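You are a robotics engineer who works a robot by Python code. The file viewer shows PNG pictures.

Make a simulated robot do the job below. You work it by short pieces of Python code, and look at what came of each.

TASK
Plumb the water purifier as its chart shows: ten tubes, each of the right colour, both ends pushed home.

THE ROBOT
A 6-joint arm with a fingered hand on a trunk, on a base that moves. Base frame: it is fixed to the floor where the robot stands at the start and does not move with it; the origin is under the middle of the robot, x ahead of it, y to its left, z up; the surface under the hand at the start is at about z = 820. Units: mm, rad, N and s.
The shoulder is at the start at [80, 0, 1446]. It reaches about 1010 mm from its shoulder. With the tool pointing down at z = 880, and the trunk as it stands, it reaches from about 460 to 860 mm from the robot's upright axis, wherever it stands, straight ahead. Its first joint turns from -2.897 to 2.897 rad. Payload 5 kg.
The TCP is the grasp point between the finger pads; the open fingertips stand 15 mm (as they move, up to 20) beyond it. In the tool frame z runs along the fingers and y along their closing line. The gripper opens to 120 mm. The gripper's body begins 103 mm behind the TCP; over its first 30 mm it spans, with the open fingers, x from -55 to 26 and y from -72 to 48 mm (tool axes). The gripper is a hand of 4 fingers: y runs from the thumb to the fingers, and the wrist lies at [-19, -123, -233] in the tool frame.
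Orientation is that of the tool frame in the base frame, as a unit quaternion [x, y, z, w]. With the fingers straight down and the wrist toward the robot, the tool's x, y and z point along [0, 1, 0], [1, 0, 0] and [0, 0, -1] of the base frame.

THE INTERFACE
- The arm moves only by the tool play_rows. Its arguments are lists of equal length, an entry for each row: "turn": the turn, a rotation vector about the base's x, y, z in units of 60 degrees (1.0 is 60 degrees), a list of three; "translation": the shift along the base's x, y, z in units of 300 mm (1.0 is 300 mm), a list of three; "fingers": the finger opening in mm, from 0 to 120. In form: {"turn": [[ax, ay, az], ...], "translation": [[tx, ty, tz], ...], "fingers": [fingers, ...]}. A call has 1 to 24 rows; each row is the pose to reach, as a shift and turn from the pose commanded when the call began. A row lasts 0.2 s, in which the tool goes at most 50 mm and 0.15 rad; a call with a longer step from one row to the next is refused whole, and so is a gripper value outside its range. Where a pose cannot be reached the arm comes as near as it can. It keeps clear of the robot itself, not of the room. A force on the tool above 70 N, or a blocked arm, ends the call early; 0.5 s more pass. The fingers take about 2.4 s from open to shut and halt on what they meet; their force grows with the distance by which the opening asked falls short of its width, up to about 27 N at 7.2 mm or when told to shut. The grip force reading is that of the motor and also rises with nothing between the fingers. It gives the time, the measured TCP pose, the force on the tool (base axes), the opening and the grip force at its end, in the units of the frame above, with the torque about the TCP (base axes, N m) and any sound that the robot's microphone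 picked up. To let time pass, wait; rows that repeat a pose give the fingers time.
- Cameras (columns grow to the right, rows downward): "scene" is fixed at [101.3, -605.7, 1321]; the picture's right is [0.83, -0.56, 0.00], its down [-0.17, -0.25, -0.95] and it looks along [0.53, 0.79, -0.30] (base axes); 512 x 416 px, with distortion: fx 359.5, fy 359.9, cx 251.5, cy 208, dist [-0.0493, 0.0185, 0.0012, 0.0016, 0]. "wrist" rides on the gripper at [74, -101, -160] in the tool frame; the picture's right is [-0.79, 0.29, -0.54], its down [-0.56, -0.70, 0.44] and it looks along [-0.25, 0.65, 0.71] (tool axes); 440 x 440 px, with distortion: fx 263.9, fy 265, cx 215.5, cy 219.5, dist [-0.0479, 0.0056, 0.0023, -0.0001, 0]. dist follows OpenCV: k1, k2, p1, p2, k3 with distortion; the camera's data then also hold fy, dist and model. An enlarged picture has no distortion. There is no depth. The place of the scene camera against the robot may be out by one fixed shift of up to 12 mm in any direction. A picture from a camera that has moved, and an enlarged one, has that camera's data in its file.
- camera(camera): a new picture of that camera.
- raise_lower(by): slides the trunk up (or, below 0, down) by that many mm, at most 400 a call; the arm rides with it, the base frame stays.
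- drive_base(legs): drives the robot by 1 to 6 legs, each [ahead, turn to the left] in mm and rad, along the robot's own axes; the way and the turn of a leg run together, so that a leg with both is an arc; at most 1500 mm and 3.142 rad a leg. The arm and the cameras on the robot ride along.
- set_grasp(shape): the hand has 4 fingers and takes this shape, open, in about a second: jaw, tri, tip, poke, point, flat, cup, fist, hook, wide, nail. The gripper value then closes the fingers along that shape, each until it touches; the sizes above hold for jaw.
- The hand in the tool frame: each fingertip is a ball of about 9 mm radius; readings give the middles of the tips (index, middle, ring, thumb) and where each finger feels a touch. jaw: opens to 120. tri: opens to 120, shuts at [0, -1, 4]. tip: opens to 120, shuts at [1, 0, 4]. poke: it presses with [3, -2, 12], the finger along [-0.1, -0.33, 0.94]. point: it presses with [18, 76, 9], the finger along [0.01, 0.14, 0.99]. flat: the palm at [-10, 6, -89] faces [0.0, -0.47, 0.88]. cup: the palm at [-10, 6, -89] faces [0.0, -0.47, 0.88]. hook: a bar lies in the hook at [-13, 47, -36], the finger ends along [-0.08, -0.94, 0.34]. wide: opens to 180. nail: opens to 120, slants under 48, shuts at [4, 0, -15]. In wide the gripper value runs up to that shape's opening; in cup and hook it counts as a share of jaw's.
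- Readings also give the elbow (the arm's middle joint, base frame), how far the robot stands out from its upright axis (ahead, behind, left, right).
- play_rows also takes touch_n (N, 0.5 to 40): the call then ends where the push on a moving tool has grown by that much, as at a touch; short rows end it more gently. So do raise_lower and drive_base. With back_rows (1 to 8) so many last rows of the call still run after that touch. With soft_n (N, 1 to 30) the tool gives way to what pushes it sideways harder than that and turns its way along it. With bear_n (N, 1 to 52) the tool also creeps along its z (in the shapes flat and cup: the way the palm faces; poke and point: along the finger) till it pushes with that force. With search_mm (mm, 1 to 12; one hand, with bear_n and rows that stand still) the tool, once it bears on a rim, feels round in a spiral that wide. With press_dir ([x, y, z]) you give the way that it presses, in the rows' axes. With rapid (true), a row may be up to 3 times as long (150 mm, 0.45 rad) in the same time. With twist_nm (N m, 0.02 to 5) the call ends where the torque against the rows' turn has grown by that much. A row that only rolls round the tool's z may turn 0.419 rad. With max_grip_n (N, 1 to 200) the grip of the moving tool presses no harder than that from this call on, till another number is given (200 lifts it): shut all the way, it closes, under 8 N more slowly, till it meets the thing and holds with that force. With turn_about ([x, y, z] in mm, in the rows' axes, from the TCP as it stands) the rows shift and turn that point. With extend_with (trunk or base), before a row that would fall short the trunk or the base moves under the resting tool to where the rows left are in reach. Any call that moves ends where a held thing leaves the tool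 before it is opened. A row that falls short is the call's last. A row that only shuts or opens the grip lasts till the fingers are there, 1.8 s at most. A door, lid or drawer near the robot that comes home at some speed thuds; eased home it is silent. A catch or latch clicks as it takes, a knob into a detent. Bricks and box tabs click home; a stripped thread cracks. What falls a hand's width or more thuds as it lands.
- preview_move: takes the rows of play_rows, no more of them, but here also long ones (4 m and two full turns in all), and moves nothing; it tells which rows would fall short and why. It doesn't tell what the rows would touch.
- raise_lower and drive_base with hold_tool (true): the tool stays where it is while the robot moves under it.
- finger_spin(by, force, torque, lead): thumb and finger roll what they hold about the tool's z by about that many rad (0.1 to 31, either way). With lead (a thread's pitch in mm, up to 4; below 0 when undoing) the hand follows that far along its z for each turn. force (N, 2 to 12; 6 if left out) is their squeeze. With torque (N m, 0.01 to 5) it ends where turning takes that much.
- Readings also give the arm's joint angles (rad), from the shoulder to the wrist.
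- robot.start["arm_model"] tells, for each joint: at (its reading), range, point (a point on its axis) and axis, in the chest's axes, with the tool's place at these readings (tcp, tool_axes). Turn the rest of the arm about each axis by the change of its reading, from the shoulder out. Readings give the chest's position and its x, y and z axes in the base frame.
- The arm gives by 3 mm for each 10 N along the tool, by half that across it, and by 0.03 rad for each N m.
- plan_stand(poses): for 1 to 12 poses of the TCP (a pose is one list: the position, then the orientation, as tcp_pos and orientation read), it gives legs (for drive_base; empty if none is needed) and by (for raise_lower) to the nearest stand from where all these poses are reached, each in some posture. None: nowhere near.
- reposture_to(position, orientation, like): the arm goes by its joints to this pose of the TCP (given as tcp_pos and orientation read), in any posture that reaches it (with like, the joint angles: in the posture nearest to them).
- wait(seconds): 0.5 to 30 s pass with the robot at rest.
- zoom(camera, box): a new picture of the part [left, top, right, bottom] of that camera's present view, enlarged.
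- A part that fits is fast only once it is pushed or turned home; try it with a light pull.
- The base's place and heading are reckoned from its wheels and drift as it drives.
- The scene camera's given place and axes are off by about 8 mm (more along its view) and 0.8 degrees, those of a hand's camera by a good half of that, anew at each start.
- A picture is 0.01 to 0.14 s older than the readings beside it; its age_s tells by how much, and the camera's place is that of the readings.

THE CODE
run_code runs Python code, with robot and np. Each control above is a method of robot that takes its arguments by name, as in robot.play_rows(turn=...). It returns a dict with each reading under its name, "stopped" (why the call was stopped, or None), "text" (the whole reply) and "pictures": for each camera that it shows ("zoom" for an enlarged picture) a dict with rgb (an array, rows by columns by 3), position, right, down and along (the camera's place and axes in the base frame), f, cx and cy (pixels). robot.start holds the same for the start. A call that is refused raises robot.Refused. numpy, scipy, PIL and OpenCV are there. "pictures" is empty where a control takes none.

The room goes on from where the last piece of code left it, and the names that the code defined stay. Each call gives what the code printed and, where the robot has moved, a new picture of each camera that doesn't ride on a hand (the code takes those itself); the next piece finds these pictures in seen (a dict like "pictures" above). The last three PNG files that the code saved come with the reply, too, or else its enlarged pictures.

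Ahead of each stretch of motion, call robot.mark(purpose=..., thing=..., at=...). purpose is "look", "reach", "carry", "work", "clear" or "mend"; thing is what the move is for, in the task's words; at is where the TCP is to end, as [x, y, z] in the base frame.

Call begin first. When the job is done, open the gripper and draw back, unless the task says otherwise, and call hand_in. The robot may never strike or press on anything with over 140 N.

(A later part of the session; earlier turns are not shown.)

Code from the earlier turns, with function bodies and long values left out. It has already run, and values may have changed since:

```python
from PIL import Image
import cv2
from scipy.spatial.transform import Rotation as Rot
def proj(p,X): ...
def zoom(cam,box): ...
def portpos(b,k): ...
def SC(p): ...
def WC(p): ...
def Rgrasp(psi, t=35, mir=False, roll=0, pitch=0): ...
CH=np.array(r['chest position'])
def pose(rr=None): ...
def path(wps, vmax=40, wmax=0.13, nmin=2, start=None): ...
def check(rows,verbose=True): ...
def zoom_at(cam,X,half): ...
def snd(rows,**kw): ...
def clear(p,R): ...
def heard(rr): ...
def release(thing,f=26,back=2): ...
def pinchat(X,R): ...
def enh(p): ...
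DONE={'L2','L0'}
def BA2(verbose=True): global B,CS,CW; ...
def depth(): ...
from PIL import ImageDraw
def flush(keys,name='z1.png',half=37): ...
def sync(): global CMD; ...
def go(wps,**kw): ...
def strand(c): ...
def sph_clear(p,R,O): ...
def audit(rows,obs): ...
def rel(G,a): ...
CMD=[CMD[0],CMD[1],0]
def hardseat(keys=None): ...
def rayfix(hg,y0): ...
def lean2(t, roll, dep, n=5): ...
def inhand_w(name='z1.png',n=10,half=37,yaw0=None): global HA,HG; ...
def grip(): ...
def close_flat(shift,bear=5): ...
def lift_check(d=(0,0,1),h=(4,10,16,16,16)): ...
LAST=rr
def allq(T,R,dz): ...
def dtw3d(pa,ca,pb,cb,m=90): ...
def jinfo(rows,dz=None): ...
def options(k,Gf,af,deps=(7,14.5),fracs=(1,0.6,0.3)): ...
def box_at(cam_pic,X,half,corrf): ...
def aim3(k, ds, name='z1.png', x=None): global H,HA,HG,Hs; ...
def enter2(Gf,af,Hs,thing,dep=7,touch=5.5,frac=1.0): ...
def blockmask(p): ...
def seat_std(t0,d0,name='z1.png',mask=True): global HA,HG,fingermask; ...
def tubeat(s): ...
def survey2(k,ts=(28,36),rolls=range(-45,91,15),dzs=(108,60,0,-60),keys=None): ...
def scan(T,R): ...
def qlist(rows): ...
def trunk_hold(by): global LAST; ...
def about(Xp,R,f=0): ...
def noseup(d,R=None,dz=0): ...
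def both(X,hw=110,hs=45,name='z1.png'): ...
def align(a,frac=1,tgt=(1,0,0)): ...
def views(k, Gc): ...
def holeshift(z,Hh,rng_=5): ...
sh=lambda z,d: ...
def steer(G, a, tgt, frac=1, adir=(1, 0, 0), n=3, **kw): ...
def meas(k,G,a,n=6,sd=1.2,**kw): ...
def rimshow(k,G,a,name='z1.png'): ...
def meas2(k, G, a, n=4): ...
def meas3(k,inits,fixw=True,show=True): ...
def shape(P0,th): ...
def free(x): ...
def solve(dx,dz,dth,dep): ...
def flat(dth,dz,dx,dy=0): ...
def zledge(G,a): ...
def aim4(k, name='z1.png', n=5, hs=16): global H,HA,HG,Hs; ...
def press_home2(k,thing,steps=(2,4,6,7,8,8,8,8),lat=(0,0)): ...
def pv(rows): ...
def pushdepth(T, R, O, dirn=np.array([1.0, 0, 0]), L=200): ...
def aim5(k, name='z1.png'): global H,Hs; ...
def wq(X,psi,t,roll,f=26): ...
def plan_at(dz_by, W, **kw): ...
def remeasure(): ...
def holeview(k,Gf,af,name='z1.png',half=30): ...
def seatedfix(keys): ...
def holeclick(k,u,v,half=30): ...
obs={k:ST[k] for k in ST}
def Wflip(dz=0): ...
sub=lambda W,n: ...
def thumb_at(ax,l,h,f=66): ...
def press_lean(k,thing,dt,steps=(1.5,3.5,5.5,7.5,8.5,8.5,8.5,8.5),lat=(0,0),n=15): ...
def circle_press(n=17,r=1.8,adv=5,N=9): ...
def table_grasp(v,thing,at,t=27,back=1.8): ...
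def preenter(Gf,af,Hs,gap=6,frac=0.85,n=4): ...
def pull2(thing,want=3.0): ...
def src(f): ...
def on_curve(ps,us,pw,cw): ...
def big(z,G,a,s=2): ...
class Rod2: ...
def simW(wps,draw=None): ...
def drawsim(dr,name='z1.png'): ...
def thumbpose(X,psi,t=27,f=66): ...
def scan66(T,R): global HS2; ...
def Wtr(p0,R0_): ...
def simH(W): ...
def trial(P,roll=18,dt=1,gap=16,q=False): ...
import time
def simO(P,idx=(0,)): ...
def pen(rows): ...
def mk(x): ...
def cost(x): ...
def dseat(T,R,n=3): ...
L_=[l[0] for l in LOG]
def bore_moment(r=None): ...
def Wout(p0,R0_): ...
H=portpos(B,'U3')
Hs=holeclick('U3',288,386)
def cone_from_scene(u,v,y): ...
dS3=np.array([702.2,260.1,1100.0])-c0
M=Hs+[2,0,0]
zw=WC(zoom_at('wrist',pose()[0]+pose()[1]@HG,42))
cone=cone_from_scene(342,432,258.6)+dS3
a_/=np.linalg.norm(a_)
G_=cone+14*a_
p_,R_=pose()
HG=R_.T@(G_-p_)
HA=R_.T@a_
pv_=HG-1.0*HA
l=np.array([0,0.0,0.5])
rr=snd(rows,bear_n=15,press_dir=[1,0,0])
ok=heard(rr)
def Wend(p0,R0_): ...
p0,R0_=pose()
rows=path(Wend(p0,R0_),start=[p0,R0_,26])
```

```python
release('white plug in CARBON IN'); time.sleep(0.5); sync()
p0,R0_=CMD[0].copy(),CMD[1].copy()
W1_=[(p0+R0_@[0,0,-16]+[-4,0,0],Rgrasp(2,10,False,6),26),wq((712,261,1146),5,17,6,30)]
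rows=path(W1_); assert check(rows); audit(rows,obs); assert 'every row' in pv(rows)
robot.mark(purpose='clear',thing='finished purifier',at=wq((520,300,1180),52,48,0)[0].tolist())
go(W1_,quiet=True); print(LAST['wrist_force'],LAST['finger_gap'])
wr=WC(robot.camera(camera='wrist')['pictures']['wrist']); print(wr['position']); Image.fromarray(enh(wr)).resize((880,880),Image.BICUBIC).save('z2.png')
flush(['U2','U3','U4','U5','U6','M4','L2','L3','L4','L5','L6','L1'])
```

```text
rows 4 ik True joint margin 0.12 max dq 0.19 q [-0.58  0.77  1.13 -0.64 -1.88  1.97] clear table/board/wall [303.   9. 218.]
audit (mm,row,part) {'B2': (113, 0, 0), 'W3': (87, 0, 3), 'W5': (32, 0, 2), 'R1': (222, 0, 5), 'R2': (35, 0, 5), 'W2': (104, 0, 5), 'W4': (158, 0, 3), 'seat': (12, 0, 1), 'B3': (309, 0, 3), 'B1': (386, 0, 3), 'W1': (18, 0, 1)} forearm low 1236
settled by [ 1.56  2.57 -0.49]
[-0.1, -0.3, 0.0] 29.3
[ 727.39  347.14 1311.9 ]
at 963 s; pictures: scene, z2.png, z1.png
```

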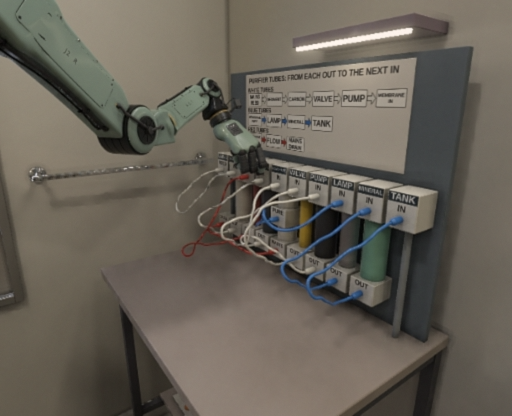

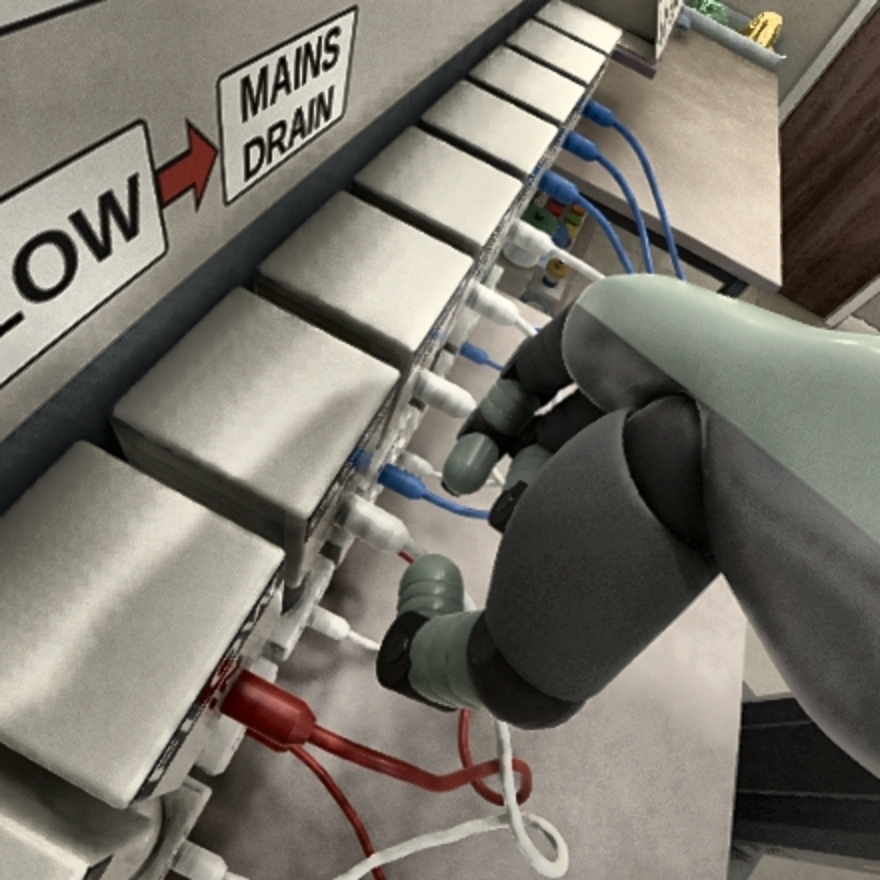

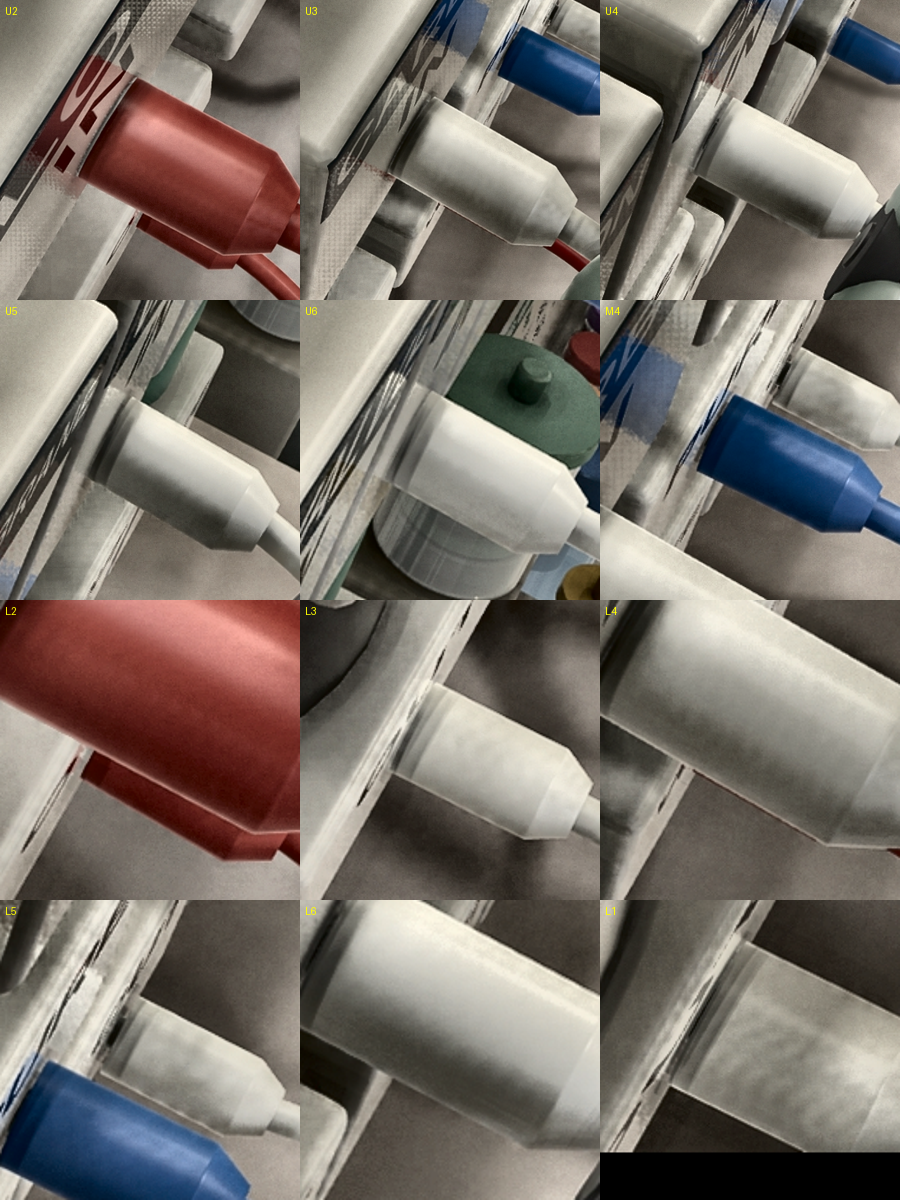

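```python
def tiles(keys,cam,name,n=3,S_=420,mm=22):
    out=[]
    for k in keys:
        X=portpos(B,k); z=zoom_at(cam,X-[10,0,0],37 if cam=='wrist' else 14)
        if z is None: continue
        zc=WC(z) if cam=='wrist' else SC(z); u=proj(zc,X-[8 if cam=='wrist' else 14,0,0]); s=zc['f']/np.linalg.norm(np.array(zc['position'])-X)*mm
        im=Image.fromarray(enh(z)).crop([int(u[0]-s),int(u[1]-s),int(u[0]+s),int(u[1]+s)]).resize((S_,S_),Image.BICUBIC); ImageDraw.Draw(im).text((5,5),k,fill='yellow'); out.append(np.array(im))
    while len(out)%n: out.append(0*out[0])
    Image.fromarray(np.vstack([np.hstack(out[i:i+n]) for i in range(0,len(out),n)])).save(name)
tiles(['L5','M4','L7','U7','U8','U9'],'wrist','z1.png')
```

```text
at 963 s; pictures: z1.png
```

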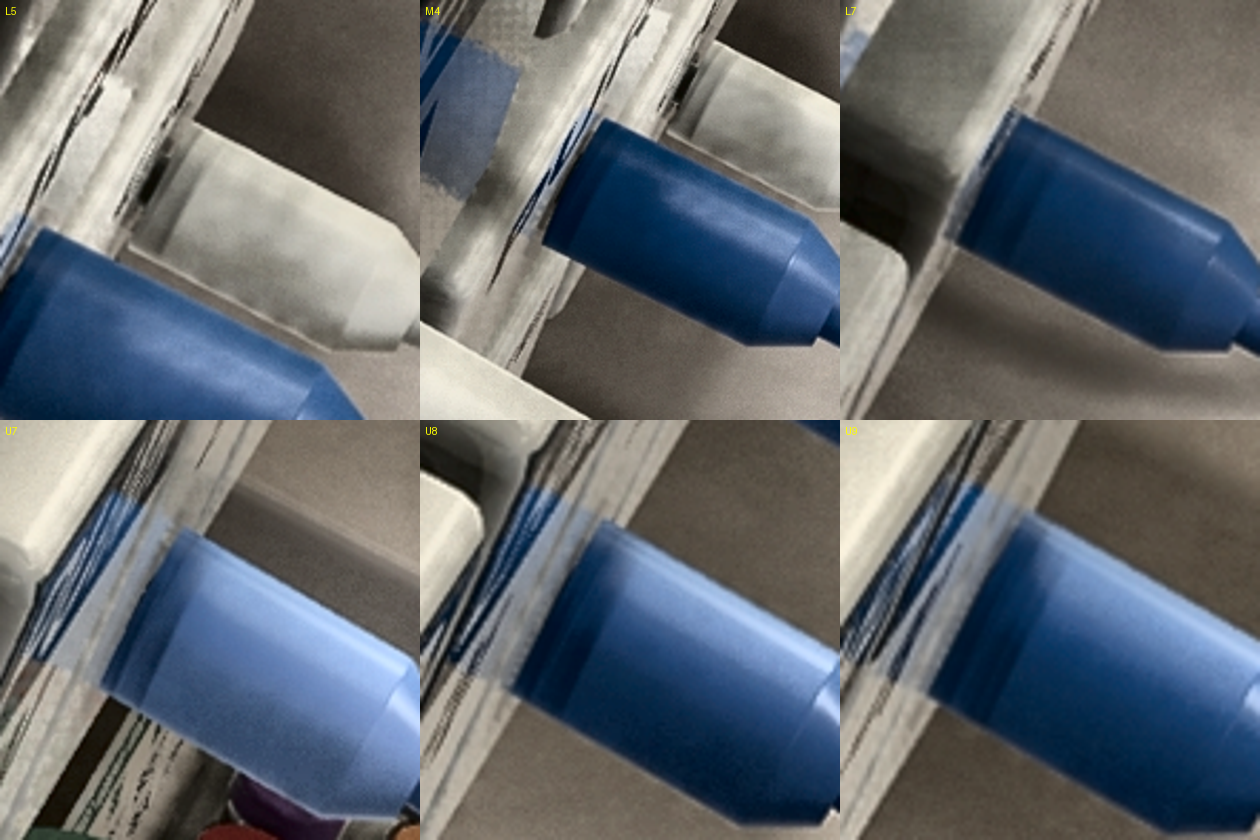

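```python
def gapview(keys,name,S_=420,mm=10):
    out=[]
    for k in keys:
        X=portpos(B,k); z=zoom_at('wrist',X,20); zc=WC(z); cam=np.array(zc['position']); d=X-cam; e=np.cross(d,[1,0,0]); e/=np.linalg.norm(e)
        xs=np.linspace(-mm,mm,S_); P=X+xs[None,:,None]*[-1,0,0]+xs[:,None,None]*e; uv=proj(zc,P.reshape(-1,3)).reshape(S_,S_,2).astype('float32')
        im=Image.fromarray(cv2.remap(enh(z),uv[...,0],uv[...,1],cv2.INTER_CUBIC)); dr=ImageDraw.Draw(im); dr.text((5,5),k,fill='yellow')
        for m in range(-mm,mm): dr.line([((m+mm)*S_/2/mm,S_-8),((m+mm)*S_/2/mm,S_)],fill='yellow')
        out.append(np.array(im))
    while len(out)%3: out.append(0*out[0])
    Image.fromarray(np.vstack([np.hstack(out[i:i+3]) for i in range(0,len(out),3)])).save(name)
gapview(['L5','M4','L3','U3','U4','U2','L7','U5','L1'],'z1.png')
```

```text
at 963 s; pictures: z1.png
```

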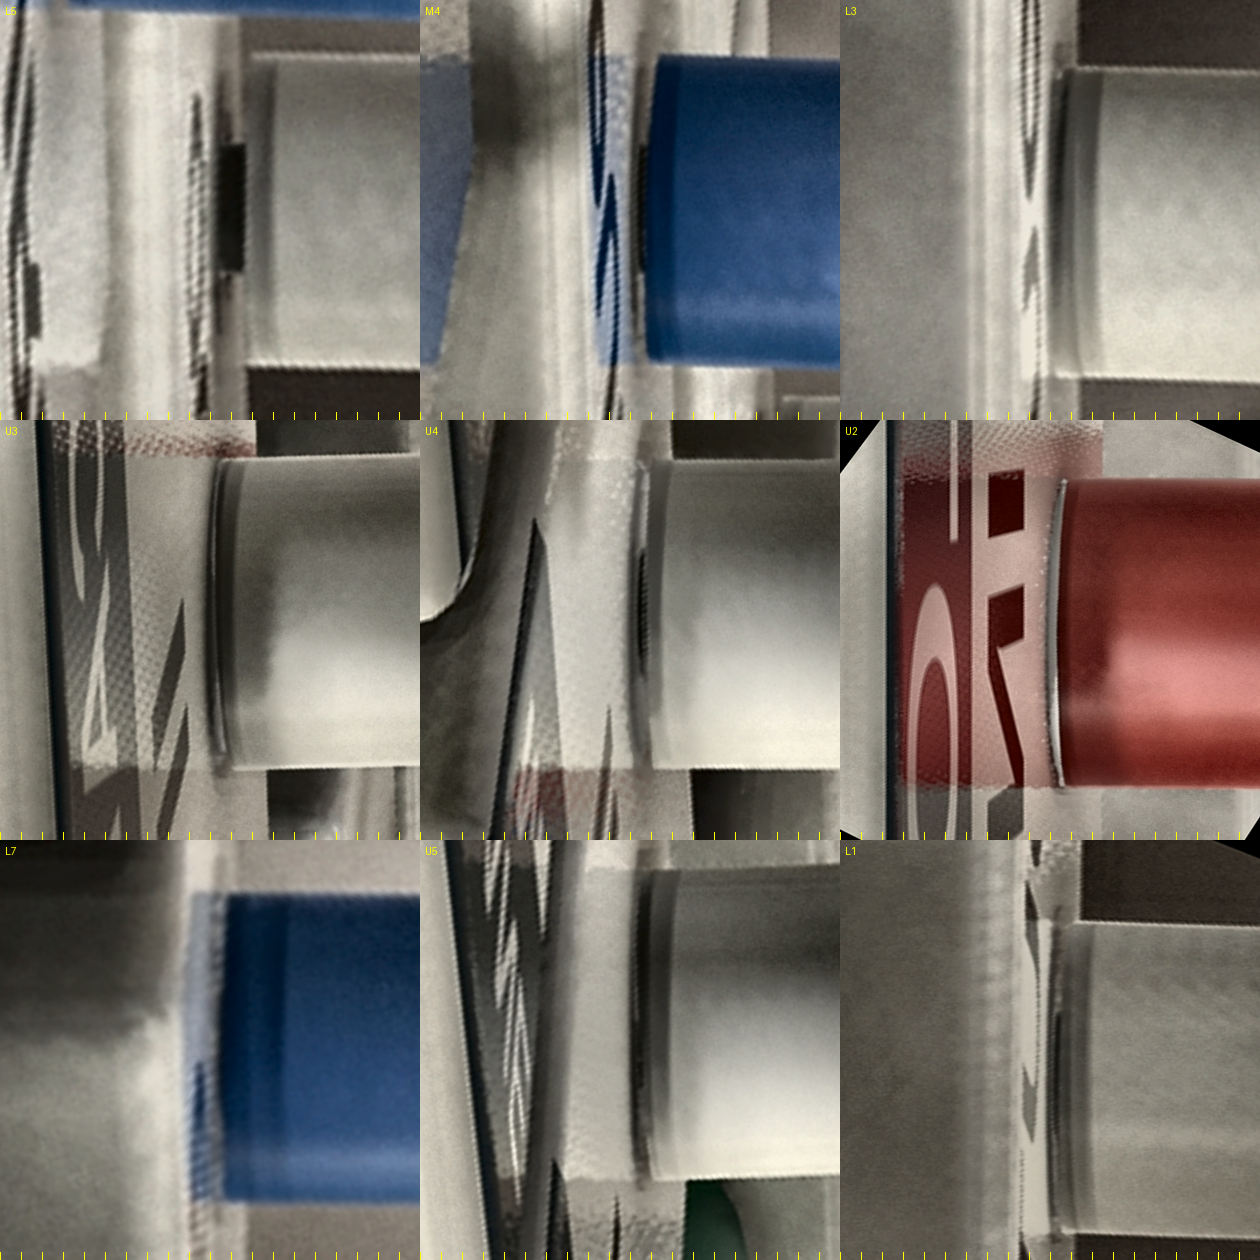

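```python
import os,glob
print(os.getcwd()); fs=sorted(glob.glob('*_zoom.png')+glob.glob('*/*_zoom.png')); print(len(fs),fs[:3],fs[-3:]); print(os.listdir('.')[:20])
if fs: print(Image.open(fs[-1]).info)
for r in L_:
    if 705<r['time']<722: print(r['time'],r['tcp_pos'],r['wrist_force'],r['ft_torque'],[l for l in r['text'].split('\n') if 'png' in l or 'heard' in l])
```

```text
/workdir/runs/start0
1019 ['pics/002_zoom.png', 'pics/003_zoom.png', 'pics/004_zoom.png'] ['pics/988_zoom.png', 'pics/990_zoom.png', 'pics/996_zoom.png']
['now.json', '.link', '.new', 'a.png', '.mark', 'c.png', '.shown', 'z3.png', 'z1.png', 'printed.txt', 'pics', 'z2.png', 'b.png']
{}
709.1 [727.7, 115.4, 906.1] [-5.5, 1.0, -1.8] [0.05, -0.09, 0.0] []
710.9 [734.4, 113.9, 906.1] [-15.7, 0.8, -0.3] [0.09, -0.16, -0.17] []
713.3 [737.5, 114.5, 905.2] [-17.8, -0.5, 2.4] [0.09, -0.19, -0.18] []
714.9 [739.1, 115.3, 905.3] [-18.4, -0.7, 0.4] [0.11, -0.14, -0.23] ['heard: snap']
715.8 [738.2, 113.3, 906.7] [5.3, 0.2, 0.2] [0.06, -0.17, 0.08] []
716.5 [734.6, 113.6, 905.6] [-2.6, -2.3, -1.5] [0.16, -0.12, -0.09] []
at 963 s; pictures: none, as the robot has not moved
```

```python
fs=sorted(os.listdir('pics'),key=lambda n:(int(n.split('_')[0]) if n.split('_')[0].isdigit() else -1,n)); print(len(fs),fs[-8:],set(os.path.splitext(f)[1] for f in fs))
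zf=[f for f in fs if f.endswith('_zoom.png')]
sel=[f for f in zf if 2050<int(f.split('_')[0])<2420]; print(len(sel))
def sheet(sel,name,n=12,s=130):
    ims=[]
    for f in sel:
        im=Image.open('pics/'+f).convert('RGB').resize((s,s)); ImageDraw.Draw(im).text((2,2),f.split('_')[0],fill='yellow'); ims.append(np.array(im))
    while len(ims)%n: ims.append(0*ims[0])
    Image.fromarray(np.clip(np.vstack([np.hstack(ims[i:i+n]) for i in range(0,len(ims),n)])*1.3,0,255).astype('uint8')).save(name)
sheet(sel[:132],'z1.png')
```

```text
4816 ['2931_wrist.json', '2931_wrist.png', '2932_zoom.json', '2932_zoom.png', '2933_wrist.json', '2933_wrist.png', '2934_zoom.json', '2934_zoom.png'] {'.png', '.json'}
112
at 963 s; pictures: z1.png
```

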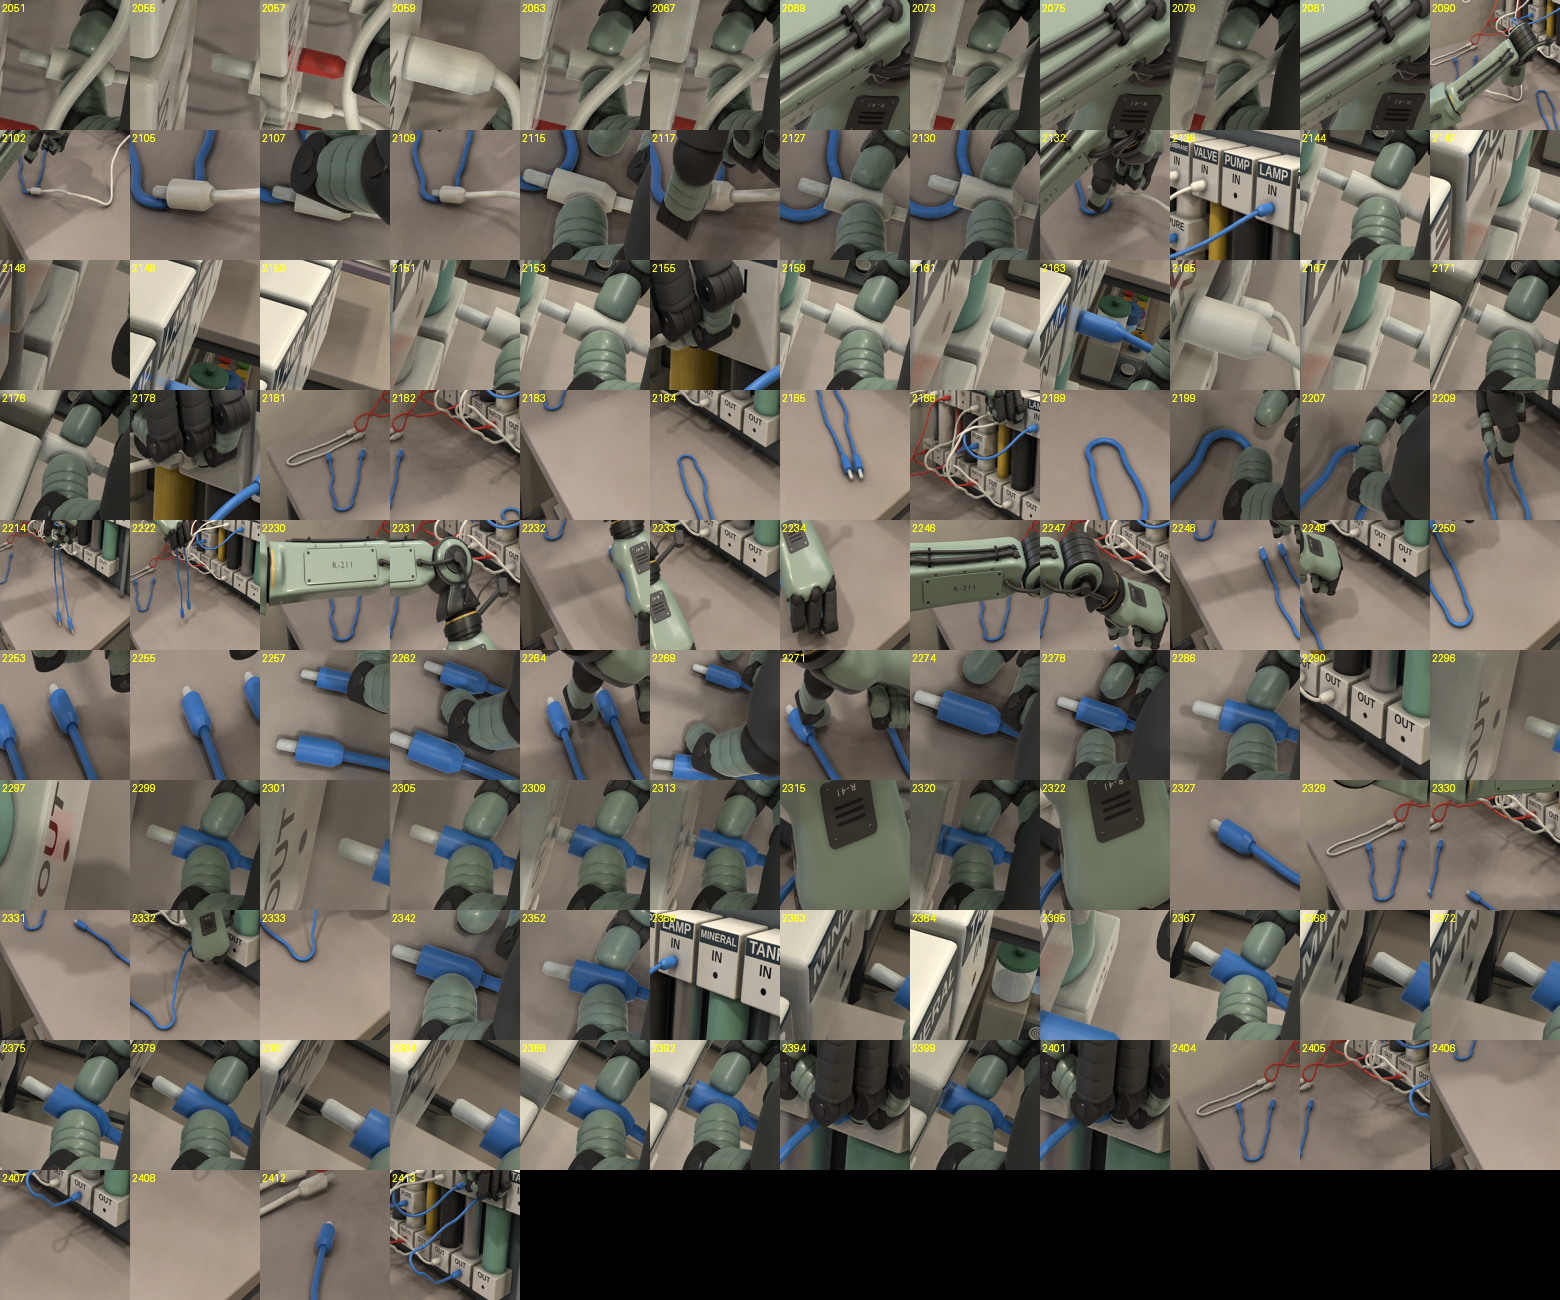

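```python
ims=[]
for n in (2067,2073,2079):
    rgb=np.array(Image.open('pics/%d_zoom.png'%n).convert('RGB')); ims.append(np.array(Image.fromarray(enh(dict(rgb=rgb))).crop((40,90,260,310)).resize((550,550),Image.BICUBIC)))
Image.fromarray(np.hstack(ims)).save('z1.png')
print([f for f in fs if f.endswith('.png') and 2064<int(f.split('_')[0])<2095])
```

```text
['2066_wrist.png', '2067_zoom.png', '2068_scene.png', '2069_zoom.png', '2070_scene.png', '2072_wrist.png', '2073_zoom.png', '2074_scene.png', '2075_zoom.png', '2076_scene.png', '2078_wrist.png', '2079_zoom.png', '2080_scene.png', '2081_zoom.png', '2082_scene.png', '2085_wrist.png', '2088_wrist.png', '2089_wrist.png', '2090_zoom.png', '2091_scene.png', '2094_scene.png']
at 963 s; pictures: z1.png
```

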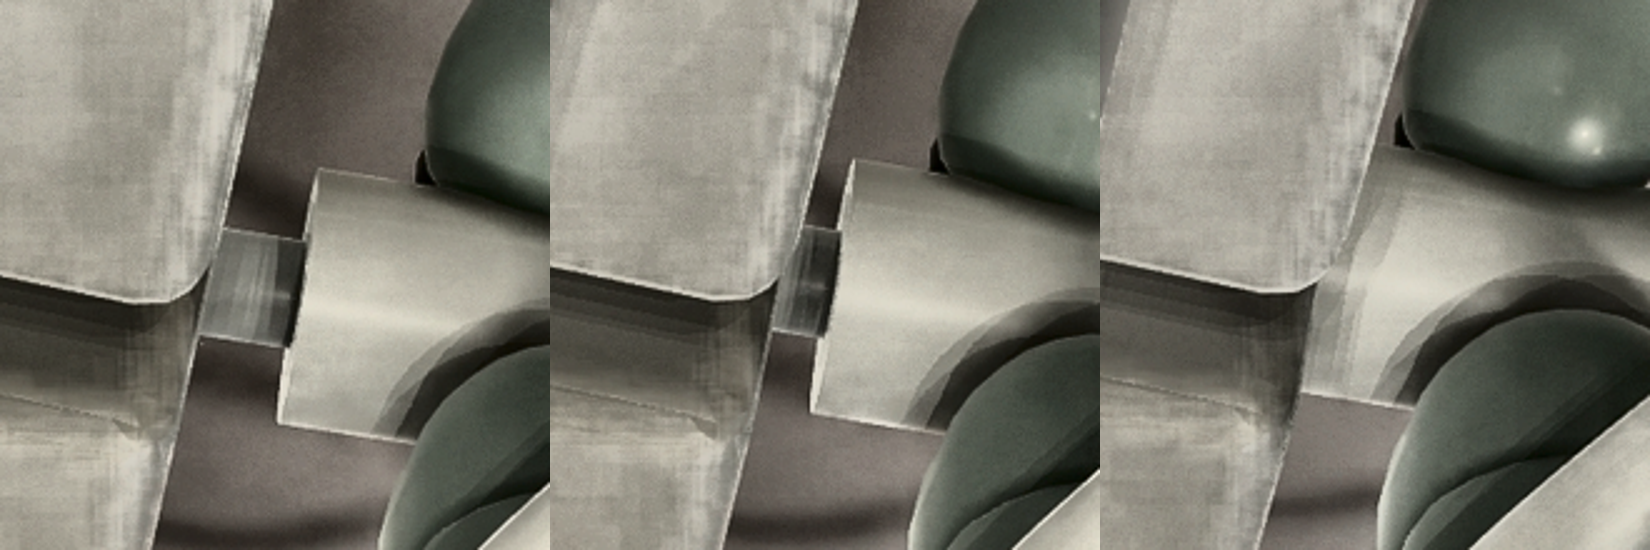

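```python
def gapview2(items,name,S_=320,mm=10,n=4):
    out=[]
    for k,zc in items:
        X=portpos(B,k); cam=np.array(zc['position']); d=X-cam; e=np.cross(d,[1,0,0]); e/=np.linalg.norm(e)
        xs=np.linspace(-mm,mm,S_); P=X+xs[None,:,None]*[-1,0,0]+xs[:,None,None]*e; uv=proj(zc,P.reshape(-1,3)).reshape(S_,S_,2).astype('float32')
        im=Image.fromarray(cv2.remap(enh(zc),uv[...,0],uv[...,1],cv2.INTER_CUBIC)); dr=ImageDraw.Draw(im); dr.text((5,5),k+' %.0f deg'%np.degrees(np.arcsin(d[0]/np.linalg.norm(d))),fill='yellow')
        for m in range(-mm,mm): dr.line([((m+mm)*S_/2/mm,S_-8),((m+mm)*S_/2/mm,S_)],fill='yellow')
        out.append(np.array(im))
    while len(out)%n: out.append(0*out[0])
    Image.fromarray(np.vstack([np.hstack(out[i:i+n]) for i in range(0,len(out),n)])).save(name)
import json
print(open('pics/2932_zoom.json').read()[:600])
zs=SC(zoom('scene',[195,165,365,303])); im=Image.fromarray(enh(zs)).resize((1280,1040),Image.BICUBIC); d=ImageDraw.Draw(im)
cols=dict(W3='lime',W5='magenta',W4='orange',B2='cyan',R2='yellow',B3='cyan',W1='red')
for k,c in cols.items():
    for u,v_ in proj(zs,obs[k][:,:3])*2.5+0.75: d.ellipse([u-1.5,v_-1.5,u+1.5,v_+1.5],fill=c)
im.save('z1.png')
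r=[r for r in L_ if abs(r['time']-714.9)<0.05][0]; R=Rot.from_quat(r['orientation']).as_matrix(); print(R.round(2),'t',np.degrees(np.arcsin(R[0,2])),'roll',np.degrees(np.arctan2(R[1,2],-R[2,2])),r['chest position'][2]-CH[2])
```

```text
{"position": [727.5, 345.9, 1314.4], "right": [-0.8812, -0.3972, 0.2562], "down": [-0.4724, 0.7203, -0.508], "along": [0.0173, -0.5687, -0.8224], "f": 2863.3, "cx": 6.6, "cy": 1019.6, "age_s": 0.048}
[[ 0.9  -0.16  0.4 ]
 [-0.41 -0.06  0.91]
 [-0.12 -0.99 -0.12]] t 23.332865092761523 roll 82.4756889706211 -107.69999999999982
at 963 s; pictures: z1.png
```

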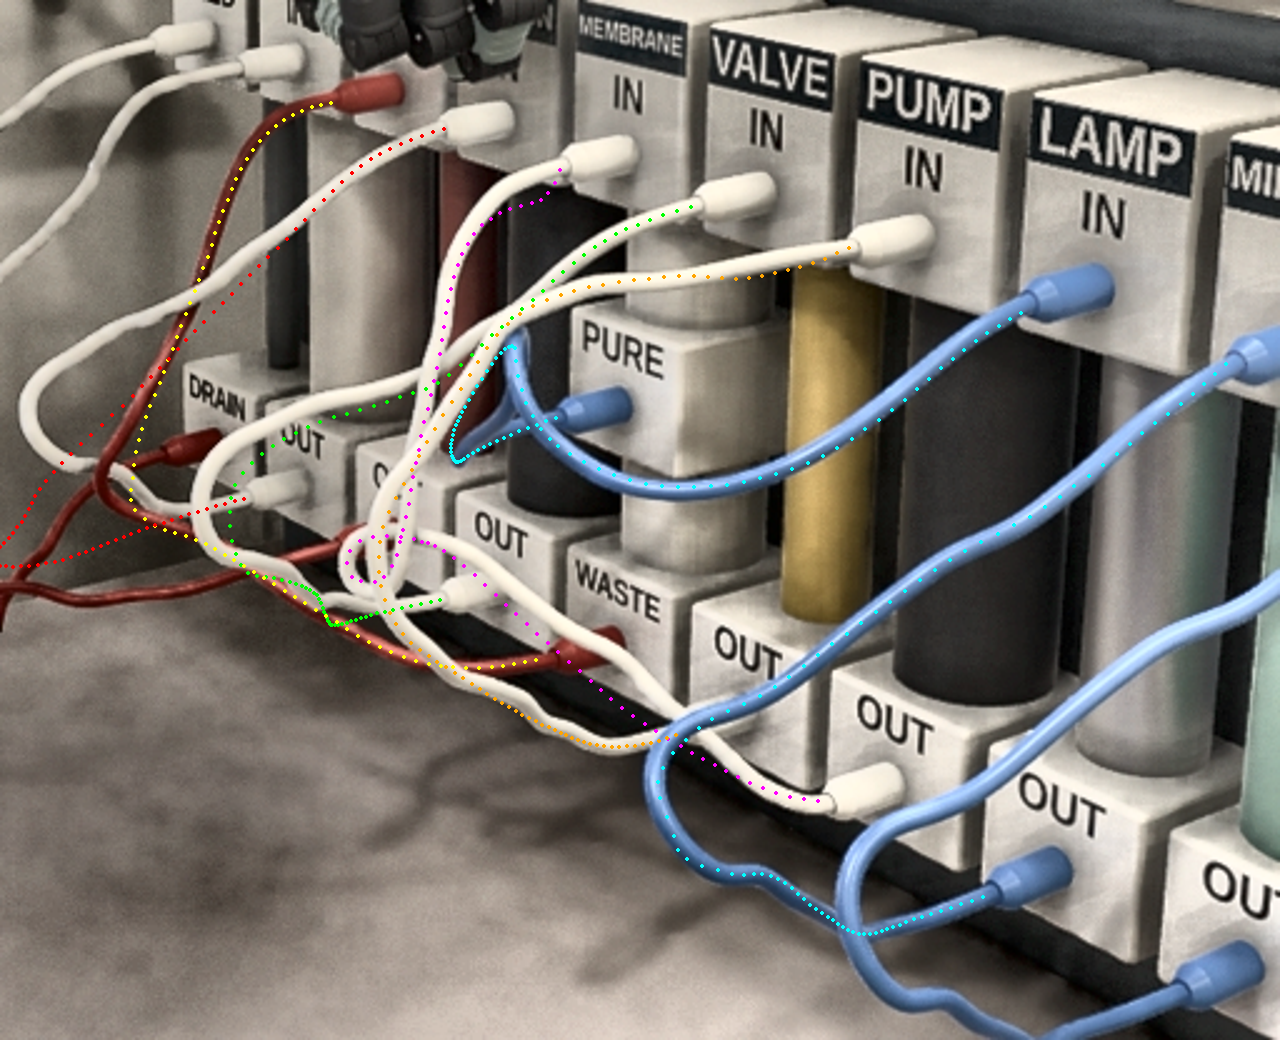

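```python
META=[]
for f in fs:
    if f.endswith('.json') and ('zoom' in f or 'wrist' in f):
        m=json.load(open('pics/'+f))
        if 'position' in m and m['position'][1]>-500 and m['position'][0]>650: m['n']=int(f.split('_')[0]); m['file']='pics/'+f.replace('.json','.png'); META.append(m)
print(len(META))
def cands(k,nmin):
    X=portpos(B,k); out=[]
    for m in META:
        if m['n']<nmin: continue
        d=X-np.array(m['position']); L=np.linalg.norm(d); ang=np.degrees(np.arcsin(d[0]/L)); zc=d@m['along']
        if zc<=0 or not(-0.3<ang<12): continue
        u=m['cx']+m['f']*(d@m['right'])/zc; v_=m['cy']+m['f']*(d@m['down'])/zc; s=m['f']/zc
        if 8*s<u<440-8*s and 8*s<v_<440-8*s: out.append((m['n'],round(s,1),round(ang,1),m))
    return out
for k,n0 in (('L6',1000),('L4',1400),('L2',300),('L0',300),('U0',500),('U1',1900),('L8',2450),('U6',2170),('L5',2079)):
    c=cands(k,n0); z=[x[:3] for x in c if x[1]>3]; w=[x[:3] for x in c if x[1]<=3]; print(k,z[-10:],'| full',w[-4:])
```

```text
599
L6 [(2165, np.float64(3.8), np.float64(4.3)), (2926, np.float64(5.6), np.float64(2.8))] | full [(2927, np.float64(0.5), np.float64(2.8)), (2929, np.float64(0.5), np.float64(2.8)), (2931, np.float64(0.5), np.float64(2.8)), (2933, np.float64(0.5), np.float64(2.8))]
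L4 [(1700, np.float64(3.6), np.float64(5.8)), (2057, np.float64(5.3), np.float64(3.9)), (2815, np.float64(4.0), np.float64(2.7)), (2883, np.float64(3.7), np.float64(3.1)), (2891, np.float64(3.7), np.float64(3.1)), (2897, np.float64(3.7), np.float64(3.1)), (2908, np.float64(3.7), np.float64(3.1)), (2924, np.float64(6.8), np.float64(3.1))] | full [(2927, np.float64(0.6), np.float64(3.1)), (2929, np.float64(0.6), np.float64(3.1)), (2931, np.float64(0.6), np.float64(3.1)), (2933, np.float64(0.6), np.float64(3.1))]
L2 [(590, np.float64(3.7), np.float64(8.6)), (592, np.float64(3.7), np.float64(8.6)), (594, np.float64(3.7), np.float64(8.6)), (1691, np.float64(3.8), np.float64(5.8)), (1696, np.float64(3.8), np.float64(5.8)), (1961, np.float64(3.6), np.float64(6.5)), (1968, np.float64(3.2), np.float64(3.9)), (1975, np.float64(3.2), np.float64(2.8)), (2881, np.float64(4.4), np.float64(3.2)), (2893, np.float64(4.4), np.float64(3.2))] | full [(2927, np.float64(0.8), np.float64(3.2)), (2929, np.float64(0.8), np.float64(3.2)), (2931, np.float64(0.8), np.float64(3.2)), (2933, np.float64(0.8), np.float64(3.2))]
L0 [(555, np.float64(3.1), np.float64(2.7)), (563, np.float64(3.1), np.float64(2.6)), (1694, np.float64(3.9), np.float64(5.2)), (1709, np.float64(3.9), np.float64(5.2))] | full [(2754, np.float64(1.6), np.float64(4.9)), (2757, np.float64(1.6), np.float64(4.9)), (2765, np.float64(1.6), np.float64(5.3)), (2766, np.float64(1.6), np.float64(5.4))]
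U0 [(552, np.float64(3.5), np.float64(2.8)), (553, np.float64(3.4), np.float64(2.8)), (596, np.float64(3.1), np.float64(6.5))] | full [(1967, np.float64(1.7), np.float64(8.1)), (1974, np.float64(1.7), np.float64(5.7)), (1988, np.float64(1.7), np.float64(5.7)), (2000, np.float64(1.7), np.float64(5.8))]
U1 [(1968, np.float64(6.8), np.float64(8.0)), (1975, np.float64(6.9), np.float64(5.7))] | full [(1967, np.float64(1.4), np.float64(8.0)), (1974, np.float64(1.4), np.float64(5.7)), (1988, np.float64(1.4), np.float64(5.7)), (2000, np.float64(1.4), np.float64(5.9))]
L8 [(2459, np.float64(8.2), np.float64(10.4)), (2463, np.float64(10.2), np.float64(10.4)), (2472, np.float64(10.2), np.float64(10.4)), (2478, np.float64(10.1), np.float64(5.8)), (2483, np.float64(10.1), np.float64(5.8)), (2932, np.float64(4.8), np.float64(2.5))] | full [(2927, np.float64(0.4), np.float64(2.5)), (2929, np.float64(0.4), np.float64(2.5)), (2931, np.float64(0.4), np.float64(2.5)), (2933, np.float64(0.4), np.float64(2.5))]
U6 [(2171, np.float64(7.3), np.float64(1.2)), (2889, np.float64(4.3), np.float64(3.8)), (2912, np.float64(4.3), np.float64(3.8))] | full [(2927, np.float64(0.8), np.float64(3.8)), (2929, np.float64(0.8), np.float64(3.8)), (2931, np.float64(0.8), np.float64(3.8)), (2933, np.float64(0.8), np.float64(3.8))]
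L5 [(2829, np.float64(3.2), np.float64(0.1)), (2831, np.float64(4.4), np.float64(0.1)), (2883, np.float64(3.3), np.float64(3.0)), (2891, np.float64(3.3), np.float64(3.0)), (2899, np.float64(3.3), np.float64(3.0)), (2901, np.float64(3.3), np.float64(3.0)), (2906, np.float64(3.3), np.float64(3.0)), (2908, np.float64(3.3), np.float64(3.0)), (2918, np.float64(6.2), np.float64(3.0)), (2920, np.float64(6.2), np.float64(3.0))] | full [(2927, np.float64(0.6), np.float64(3.0)), (2929, np.float64(0.6), np.float64(3.0)), (2931, np.float64(0.6), np.float64(3.0)), (2933, np.float64(0.6), np.float64(3.0))]
at 963 s; pictures: none, as the robot has not moved
```

```python
def loadp(n):
    m=[m for m in META if m['n']==n][0]; p=dict(m); p['rgb']=np.array(Image.open(m['file']).convert('RGB')); return WC(p)
items=[(k,loadp(n)) for k,n in (('L6',2165),('L4',2057),('L4',2815),('L2',1975),('L2',1696),('L0',1709),('L0',2754),('U0',552),('U0',596),('U1',1975),('U6',2912),('L5',2920))]
p2=WC(zoom_at('wrist',portpos(B,'L6'),20))
gapview2(items,'z1.png')
c=cands('L6',900); print([x[:3] for x in c])
```

```text
[(1610, np.float64(0.6), np.float64(0.8)), (1611, np.float64(0.6), np.float64(0.8)), (1612, np.float64(0.6), np.float64(0.8)), (1613, np.float64(0.6), np.float64(0.8)), (1617, np.float64(0.6), np.float64(0.8)), (1618, np.float64(0.6), np.float64(0.8)), (1635, np.float64(0.6), np.float64(0.8)), (1636, np.float64(0.6), np.float64(0.8)), (1641, np.float64(0.6), np.float64(0.8)), (1687, np.float64(0.6), np.float64(5.2)), (1688, np.float64(0.6), np.float64(5.2)), (1690, np.float64(0.6), np.float64(5.2)), (1692, np.float64(0.6), np.float64(5.2)), (1693, np.float64(0.6), np.float64(5.2)), (1695, np.float64(0.6), np.float64(5.2)), (1697, np.float64(0.6), np.float64(5.2)), (1699, np.float64(0.6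), np.float64(5.2)), (1703, np.float64(0.6), np.float64(5.2)), (1705, np.float64(0.6), np.float64(5.2)), (1708, np.float64(0.6), np.float64(5.2)), (1953, np.float64(0.5), np.float64(4.8)), (1954, np.float64(0.5), np.float64(4.8)), (1955, np.float64(0.5), np.float64(4.8)), (1956, np.float64(0.5), np.float64(4.8)), (1958, np.float64(2.9), np.float64(4.8)), (1960, np.float64(0.5), np.float64(4.8)), (1966, np.float64(0.5), np.float64(3.0)), (1967, np.float64(0.5), np.float64(3.0)), (1974, np.float64(0.5), np.float64(2.2)), (1988, np.float64(0.5), np.float64(2.2)), (2000, np.float64(0.5), np.float64(2.3)), (2046, np.float64(2.0), np.float64(8.1)), (2047, np.float64(2.0), np.float64(8.1)), (2048, np.float64(2.0), np.float64(8.1)), (2050, np.float64(2.0), np.float64(8.1)), (2053, np.float64(2.0), np.float64(8.1)), (2054, np.float64(2.0), np.float64(8.1)), (2056, np.float64(2.0), np.float64(8.1)), (2058, np.float64(2.0), np.float64(8.1)), (2061, np.float64(2.0), np.float64(2.4)), (2062, np.float64(2.0), np.float64(2.4)), (2141, np.float64(0.8), np.float64(4.3)), (2142, np.float64(0.8), np.float64(4.3)), (2143, np.float64(0.8), np.float64(4.3)), (2145, np.float64(0.8), np.float64(4.3)), (2146, np.float64(0.8), np.float64(4.3)), (2152, np.float64(0.8), np.float64(4.3)), (2157, np.float64(0.8), np.float64(4.3)), (2158, np.float64(0.8), np.float64(4.3)), (2160, np.float64(0.8), np.float64(4.3)), (2162, np.float64(0.8), np.float64(4.3)), (2164, np.float64(0.8), np.float64(4.3)), (2165, np.float64(3.8), np.float64(4.3)), (2166, np.float64(0.8), np.float64(4.3)), (2169, np.float64(0.8), np.float64(0.6)), (2170, np.float64(0.8), np.float64(0.6)), (2293, np.float64(1.3), np.float64(10.3)), (2294, np.float64(1.3), np.float64(10.3)), (2295, np.float64(1.3), np.float64(10.3)), (2298, np.float64(1.3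), np.float64(10.3)), (2300, np.float64(1.3), np.float64(10.3)), (2303, np.float64(1.3), np.float64(10.3)), (2304, np.float64(1.3), np.float64(10.3)), (2307, np.float64(1.3), np.float64(3.5)), (2308, np.float64(1.3), np.float64(3.8)), (2312, np.float64(1.3), np.float64(5.2)), (2319, np.float64(1.3), np.float64(3.4)), (2337, np.float64(1.3), np.float64(3.8)), (2456, np.float64(1.0), np.float64(6.2)), (2457, np.float64(1.0), np.float64(6.2)), (2458, np.float64(1.0), np.float64(6.2)), (2460, np.float64(1.0), np.float64(6.2)), (2462, np.float64(1.0), np.float64(6.2)), (2471, np.float64(1.0), np.float64(6.2)), (2474, np.float64(1.0), np.float64(3.3)), (2475, np.float64(1.0), np.float64(3.3)), (2477, np.float64(1.0), np.float64(3.3)), (2482, np.float64(1.0), np.float64(3.3)), (2485, np.float64(1.0), np.float64(0.0)), (2486, np.float64(1.0), np.float64(-0.3)), (2812, np.float64(0.5), np.float64(2.4)), (2813, np.float64(0.5), np.float64(2.4)), (2814, np.float64(0.5), np.float64(2.4)), (2816, np.float64(0.5), np.float64(2.4)), (2818, np.float64(0.5), np.float64(2.4)), (2820, np.float64(0.5), np.float64(2.4)), (2823, np.float64(0.5), np.float64(2.4)), (2827, np.float64(0.5), np.float64(0.2)), (2828, np.float64(0.5), np.float64(0.2)), (2830, np.float64(0.5), np.float64(0.2)), (2878, np.float64(0.5), np.float64(2.8)), (2879, np.float64(0.5), np.float64(2.8)), (2880, np.float64(0.5), np.float64(2.8)), (2882, np.float64(0.5), np.float64(2.8)), (2884, np.float64(0.5), np.float64(2.8)), (2885, np.float64(3.0), np.float64(2.8)), (2886, np.float64(0.5), np.float64(2.8)), (2888, np.float64(0.5), np.float64(2.8)), (2890, np.float64(0.5), np.float64(2.8)), (2892, np.float64(0.5), np.float64(2.8)), (2894, np.float64(0.5), np.float64(2.8)), (2896, np.float64(0.5), np.float64(2.8)), (2898, np.float64(0.5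), np.float64(2.8)), (2899, np.float64(3.0), np.float64(2.8)), (2900, np.float64(0.5), np.float64(2.8)), (2901, np.float64(3.0), np.float64(2.8)), (2902, np.float64(0.5), np.float64(2.8)), (2905, np.float64(0.5), np.float64(2.8)), (2906, np.float64(3.0), np.float64(2.8)), (2907, np.float64(0.5), np.float64(2.8)), (2909, np.float64(0.5), np.float64(2.8)), (2910, np.float64(3.0), np.float64(2.8)), (2911, np.float64(0.5), np.float64(2.8)), (2913, np.float64(0.5), np.float64(2.8)), (2915, np.float64(0.5), np.float64(2.8)), (2917, np.float64(0.5), np.float64(2.8)), (2919, np.float64(0.5), np.float64(2.8)), (2921, np.float64(0.5), np.float64(2.8)), (2923, np.float64(0.5), np.float64(2.8)), (2925, np.float64(0.5), np.float64(2.8)), (2926, np.float64(5.6), np.float64(2.8)), (2927, np.float64(0.5), np.float64(2.8)), (2929, np.float64(0.5), np.float64(2.8)), (2931, np.float64(0.5), np.float64(2.8)), (2933, np.float64(0.5), np.float64(2.8))]
at 963 s; pictures: z1.png
```

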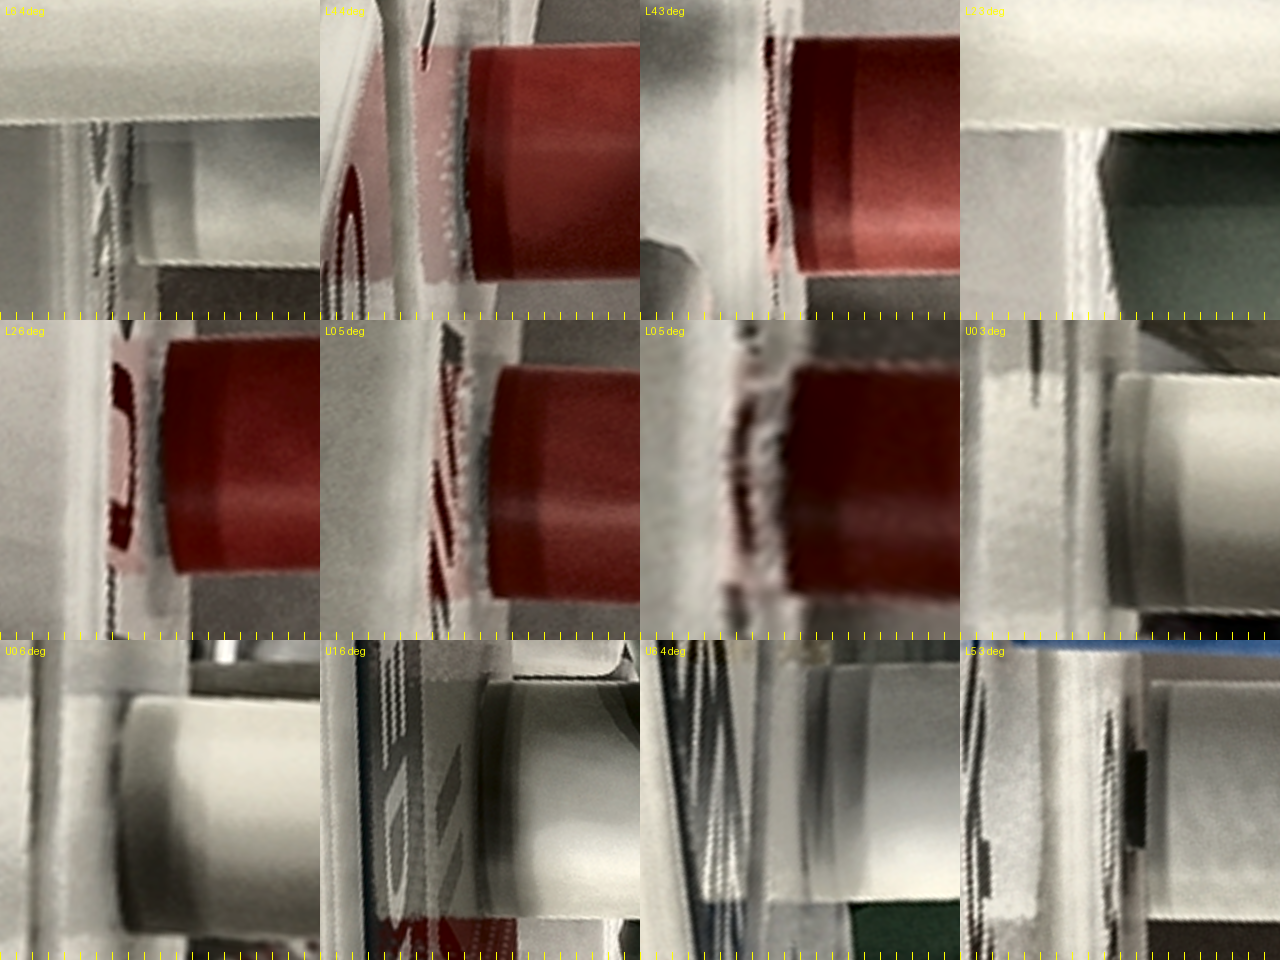

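```python
ims=[]
for n in (2073,2079):
    p=loadp(n); im=Image.fromarray(enh(p)).resize((880,880),Image.BICUBIC); d=ImageDraw.Draw(im)
    X=portpos(B,'L5')
    ims.append(np.array(im)); print(n,p['position'],p['f'])
Image.fromarray(np.hstack(ims)).save('z1.png')
H5=portpos(B,'L5'); print(H5)
S5=hardseat([k for k in DONE if k!='L5']); TUB={k:obs[k] for k in ('W3','W5','W4','B2','B3','B1','R2','R1','W1')}
res=[]
for mir in (False,True):
  for t in range(20,91,10):
    for roll in range(-90,136,10):
        R=Rgrasp(0,t,mir,roll); T=pinchat(H5-[19,0,0],R)-R@np.array([0,0,3.]); cl=clear(T,R); st=sph_clear(T,R,S5)[0]
        if cl[0]<2 or cl[1]<2 or st<0: continue
        so={k:round(sph_clear(T,R,O)[0]) for k,O in TUB.items()}; pen_=sum(min(0,x)**2 for x in so.values())**0.5
        res.append((pen_,mir,t,roll,np.round(cl[:2]).tolist(),round(st),{k:x for k,x in so.items() if x<3}))
res.sort(key=lambda r:r[0])
for r in res[:30]: print(r)
```

```text
2073 [ 755.87  -52.75 1016.44] 1282.5
2079 [ 761.27  -53.25 1016.24] 1282.5
[752.03 104.67 909.44]
(0.0, False, 90, 10, [22.0, 14.0], 16, {'W5': 0})
(0.0, False, 90, 30, [16.0, 14.0], 25, {})
(1.0, False, 90, 20, [18.0, 14.0], 20, {'W3': -1})
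(5.830951894845301, False, 60, 130, [10.0, 14.0], 29, {'W5': -5, 'W4': -3})
(6.0, False, 90, 40, [16.0, 14.0], 32, {'W3': -6})
(6.708203932499369, False, 70, 130, [18.0, 14.0], 28, {'W5': -3, 'W4': -6})
(7.810249675906654, False, 50, 130, [3.0, 13.0], 22, {'W5': -6, 'W4': -5})
(8.0, False, 90, 0, [9.0, 14.0], 15, {'W5': -8})
(8.06225774829855, False, 80, 20, [33.0, 14.0], 19, {'W3': -4, 'W4': -7})
(8.94427190999916, False, 60, 110, [16.0, 14.0], 43, {'W5': -4, 'W4': -8, 'B3': 2})
(9.0, False, 50, 90, [19.0, 14.0], 41, {'W4': -9, 'B3': 1})
(9.219544457292887, False, 80, 10, [37.0, 14.0], 16, {'W5': -6, 'W4': -7})
(9.9498743710662, False, 60, 120, [13.0, 14.0], 36, {'W5': -3, 'W4': -3, 'B3': -9})
(9.9498743710662, False, 70, -10, [53.0, 14.0], 16, {'W3': -1, 'W5': -7, 'W4': -7})
(10.295630140987, False, 60, 50, [38.0, 14.0], 27, {'W5': -5, 'W4': -9, 'B2': 0})
(10.770329614269007, False, 20, 100, [14.0, 6.0], 11, {'W4': -4, 'B3': -10})
(10.770329614269007, True, 70, -50, [39.0, 14.0], 2, {'W5': -8, 'W4': -6, 'B2': -4, 'R2': 1})
(11.916375287812984, False, 60, 40, [39.0, 14.0], 19, {'W3': -6, 'W5': -5, 'W4': -9})
(12.206555615733702, False, 80, -10, [26.0, 14.0], 16, {'W5': -10, 'W4': -7})
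(12.206555615733702, True, 80, -60, [29.0, 14.0], 9, {'W5': -10, 'W4': -7})
(12.529964086141668, False, 80, 0, [43.0, 14.0], 15, {'W5': -11, 'W4': -6})
(13.0, False, 90, 100, [20.0, 15.0], 23, {'W5': -13})
(13.0, True, 90, -80, [20.0, 15.0], 23, {'W5': -13})
(13.45362404707371, True, 70, -60, [32.0, 14.0], 4, {'W3': -2, 'W5': -11, 'W4': -4, 'B2': -2, 'R2': -6})
(13.601470508735444, False, 50, 40, [45.0, 13.0], 12, {'W5': -2, 'W4': -10, 'B2': -9})
(14.212670403551895, True, 90, -10, [22.0, 15.0], 17, {'W5': -11, 'W4': -9})
(14.317821063276353, False, 70, -20, [40.0, 14.0], 19, {'W5': -6, 'W4': -13})
(14.317821063276353, True, 80, -70, [24.0, 15.0], 15, {'W3': 0, 'W5': -14, 'W4': -3})
(14.317821063276353, True, 80, 10, [11.0, 15.0], 16, {'W5': -13, 'W4': -6})
(14.866068747318506, False, 80, -20, [4.0, 14.0], 20, {'W5': -11, 'W4': -10})
at 963 s; pictures: z1.png
```

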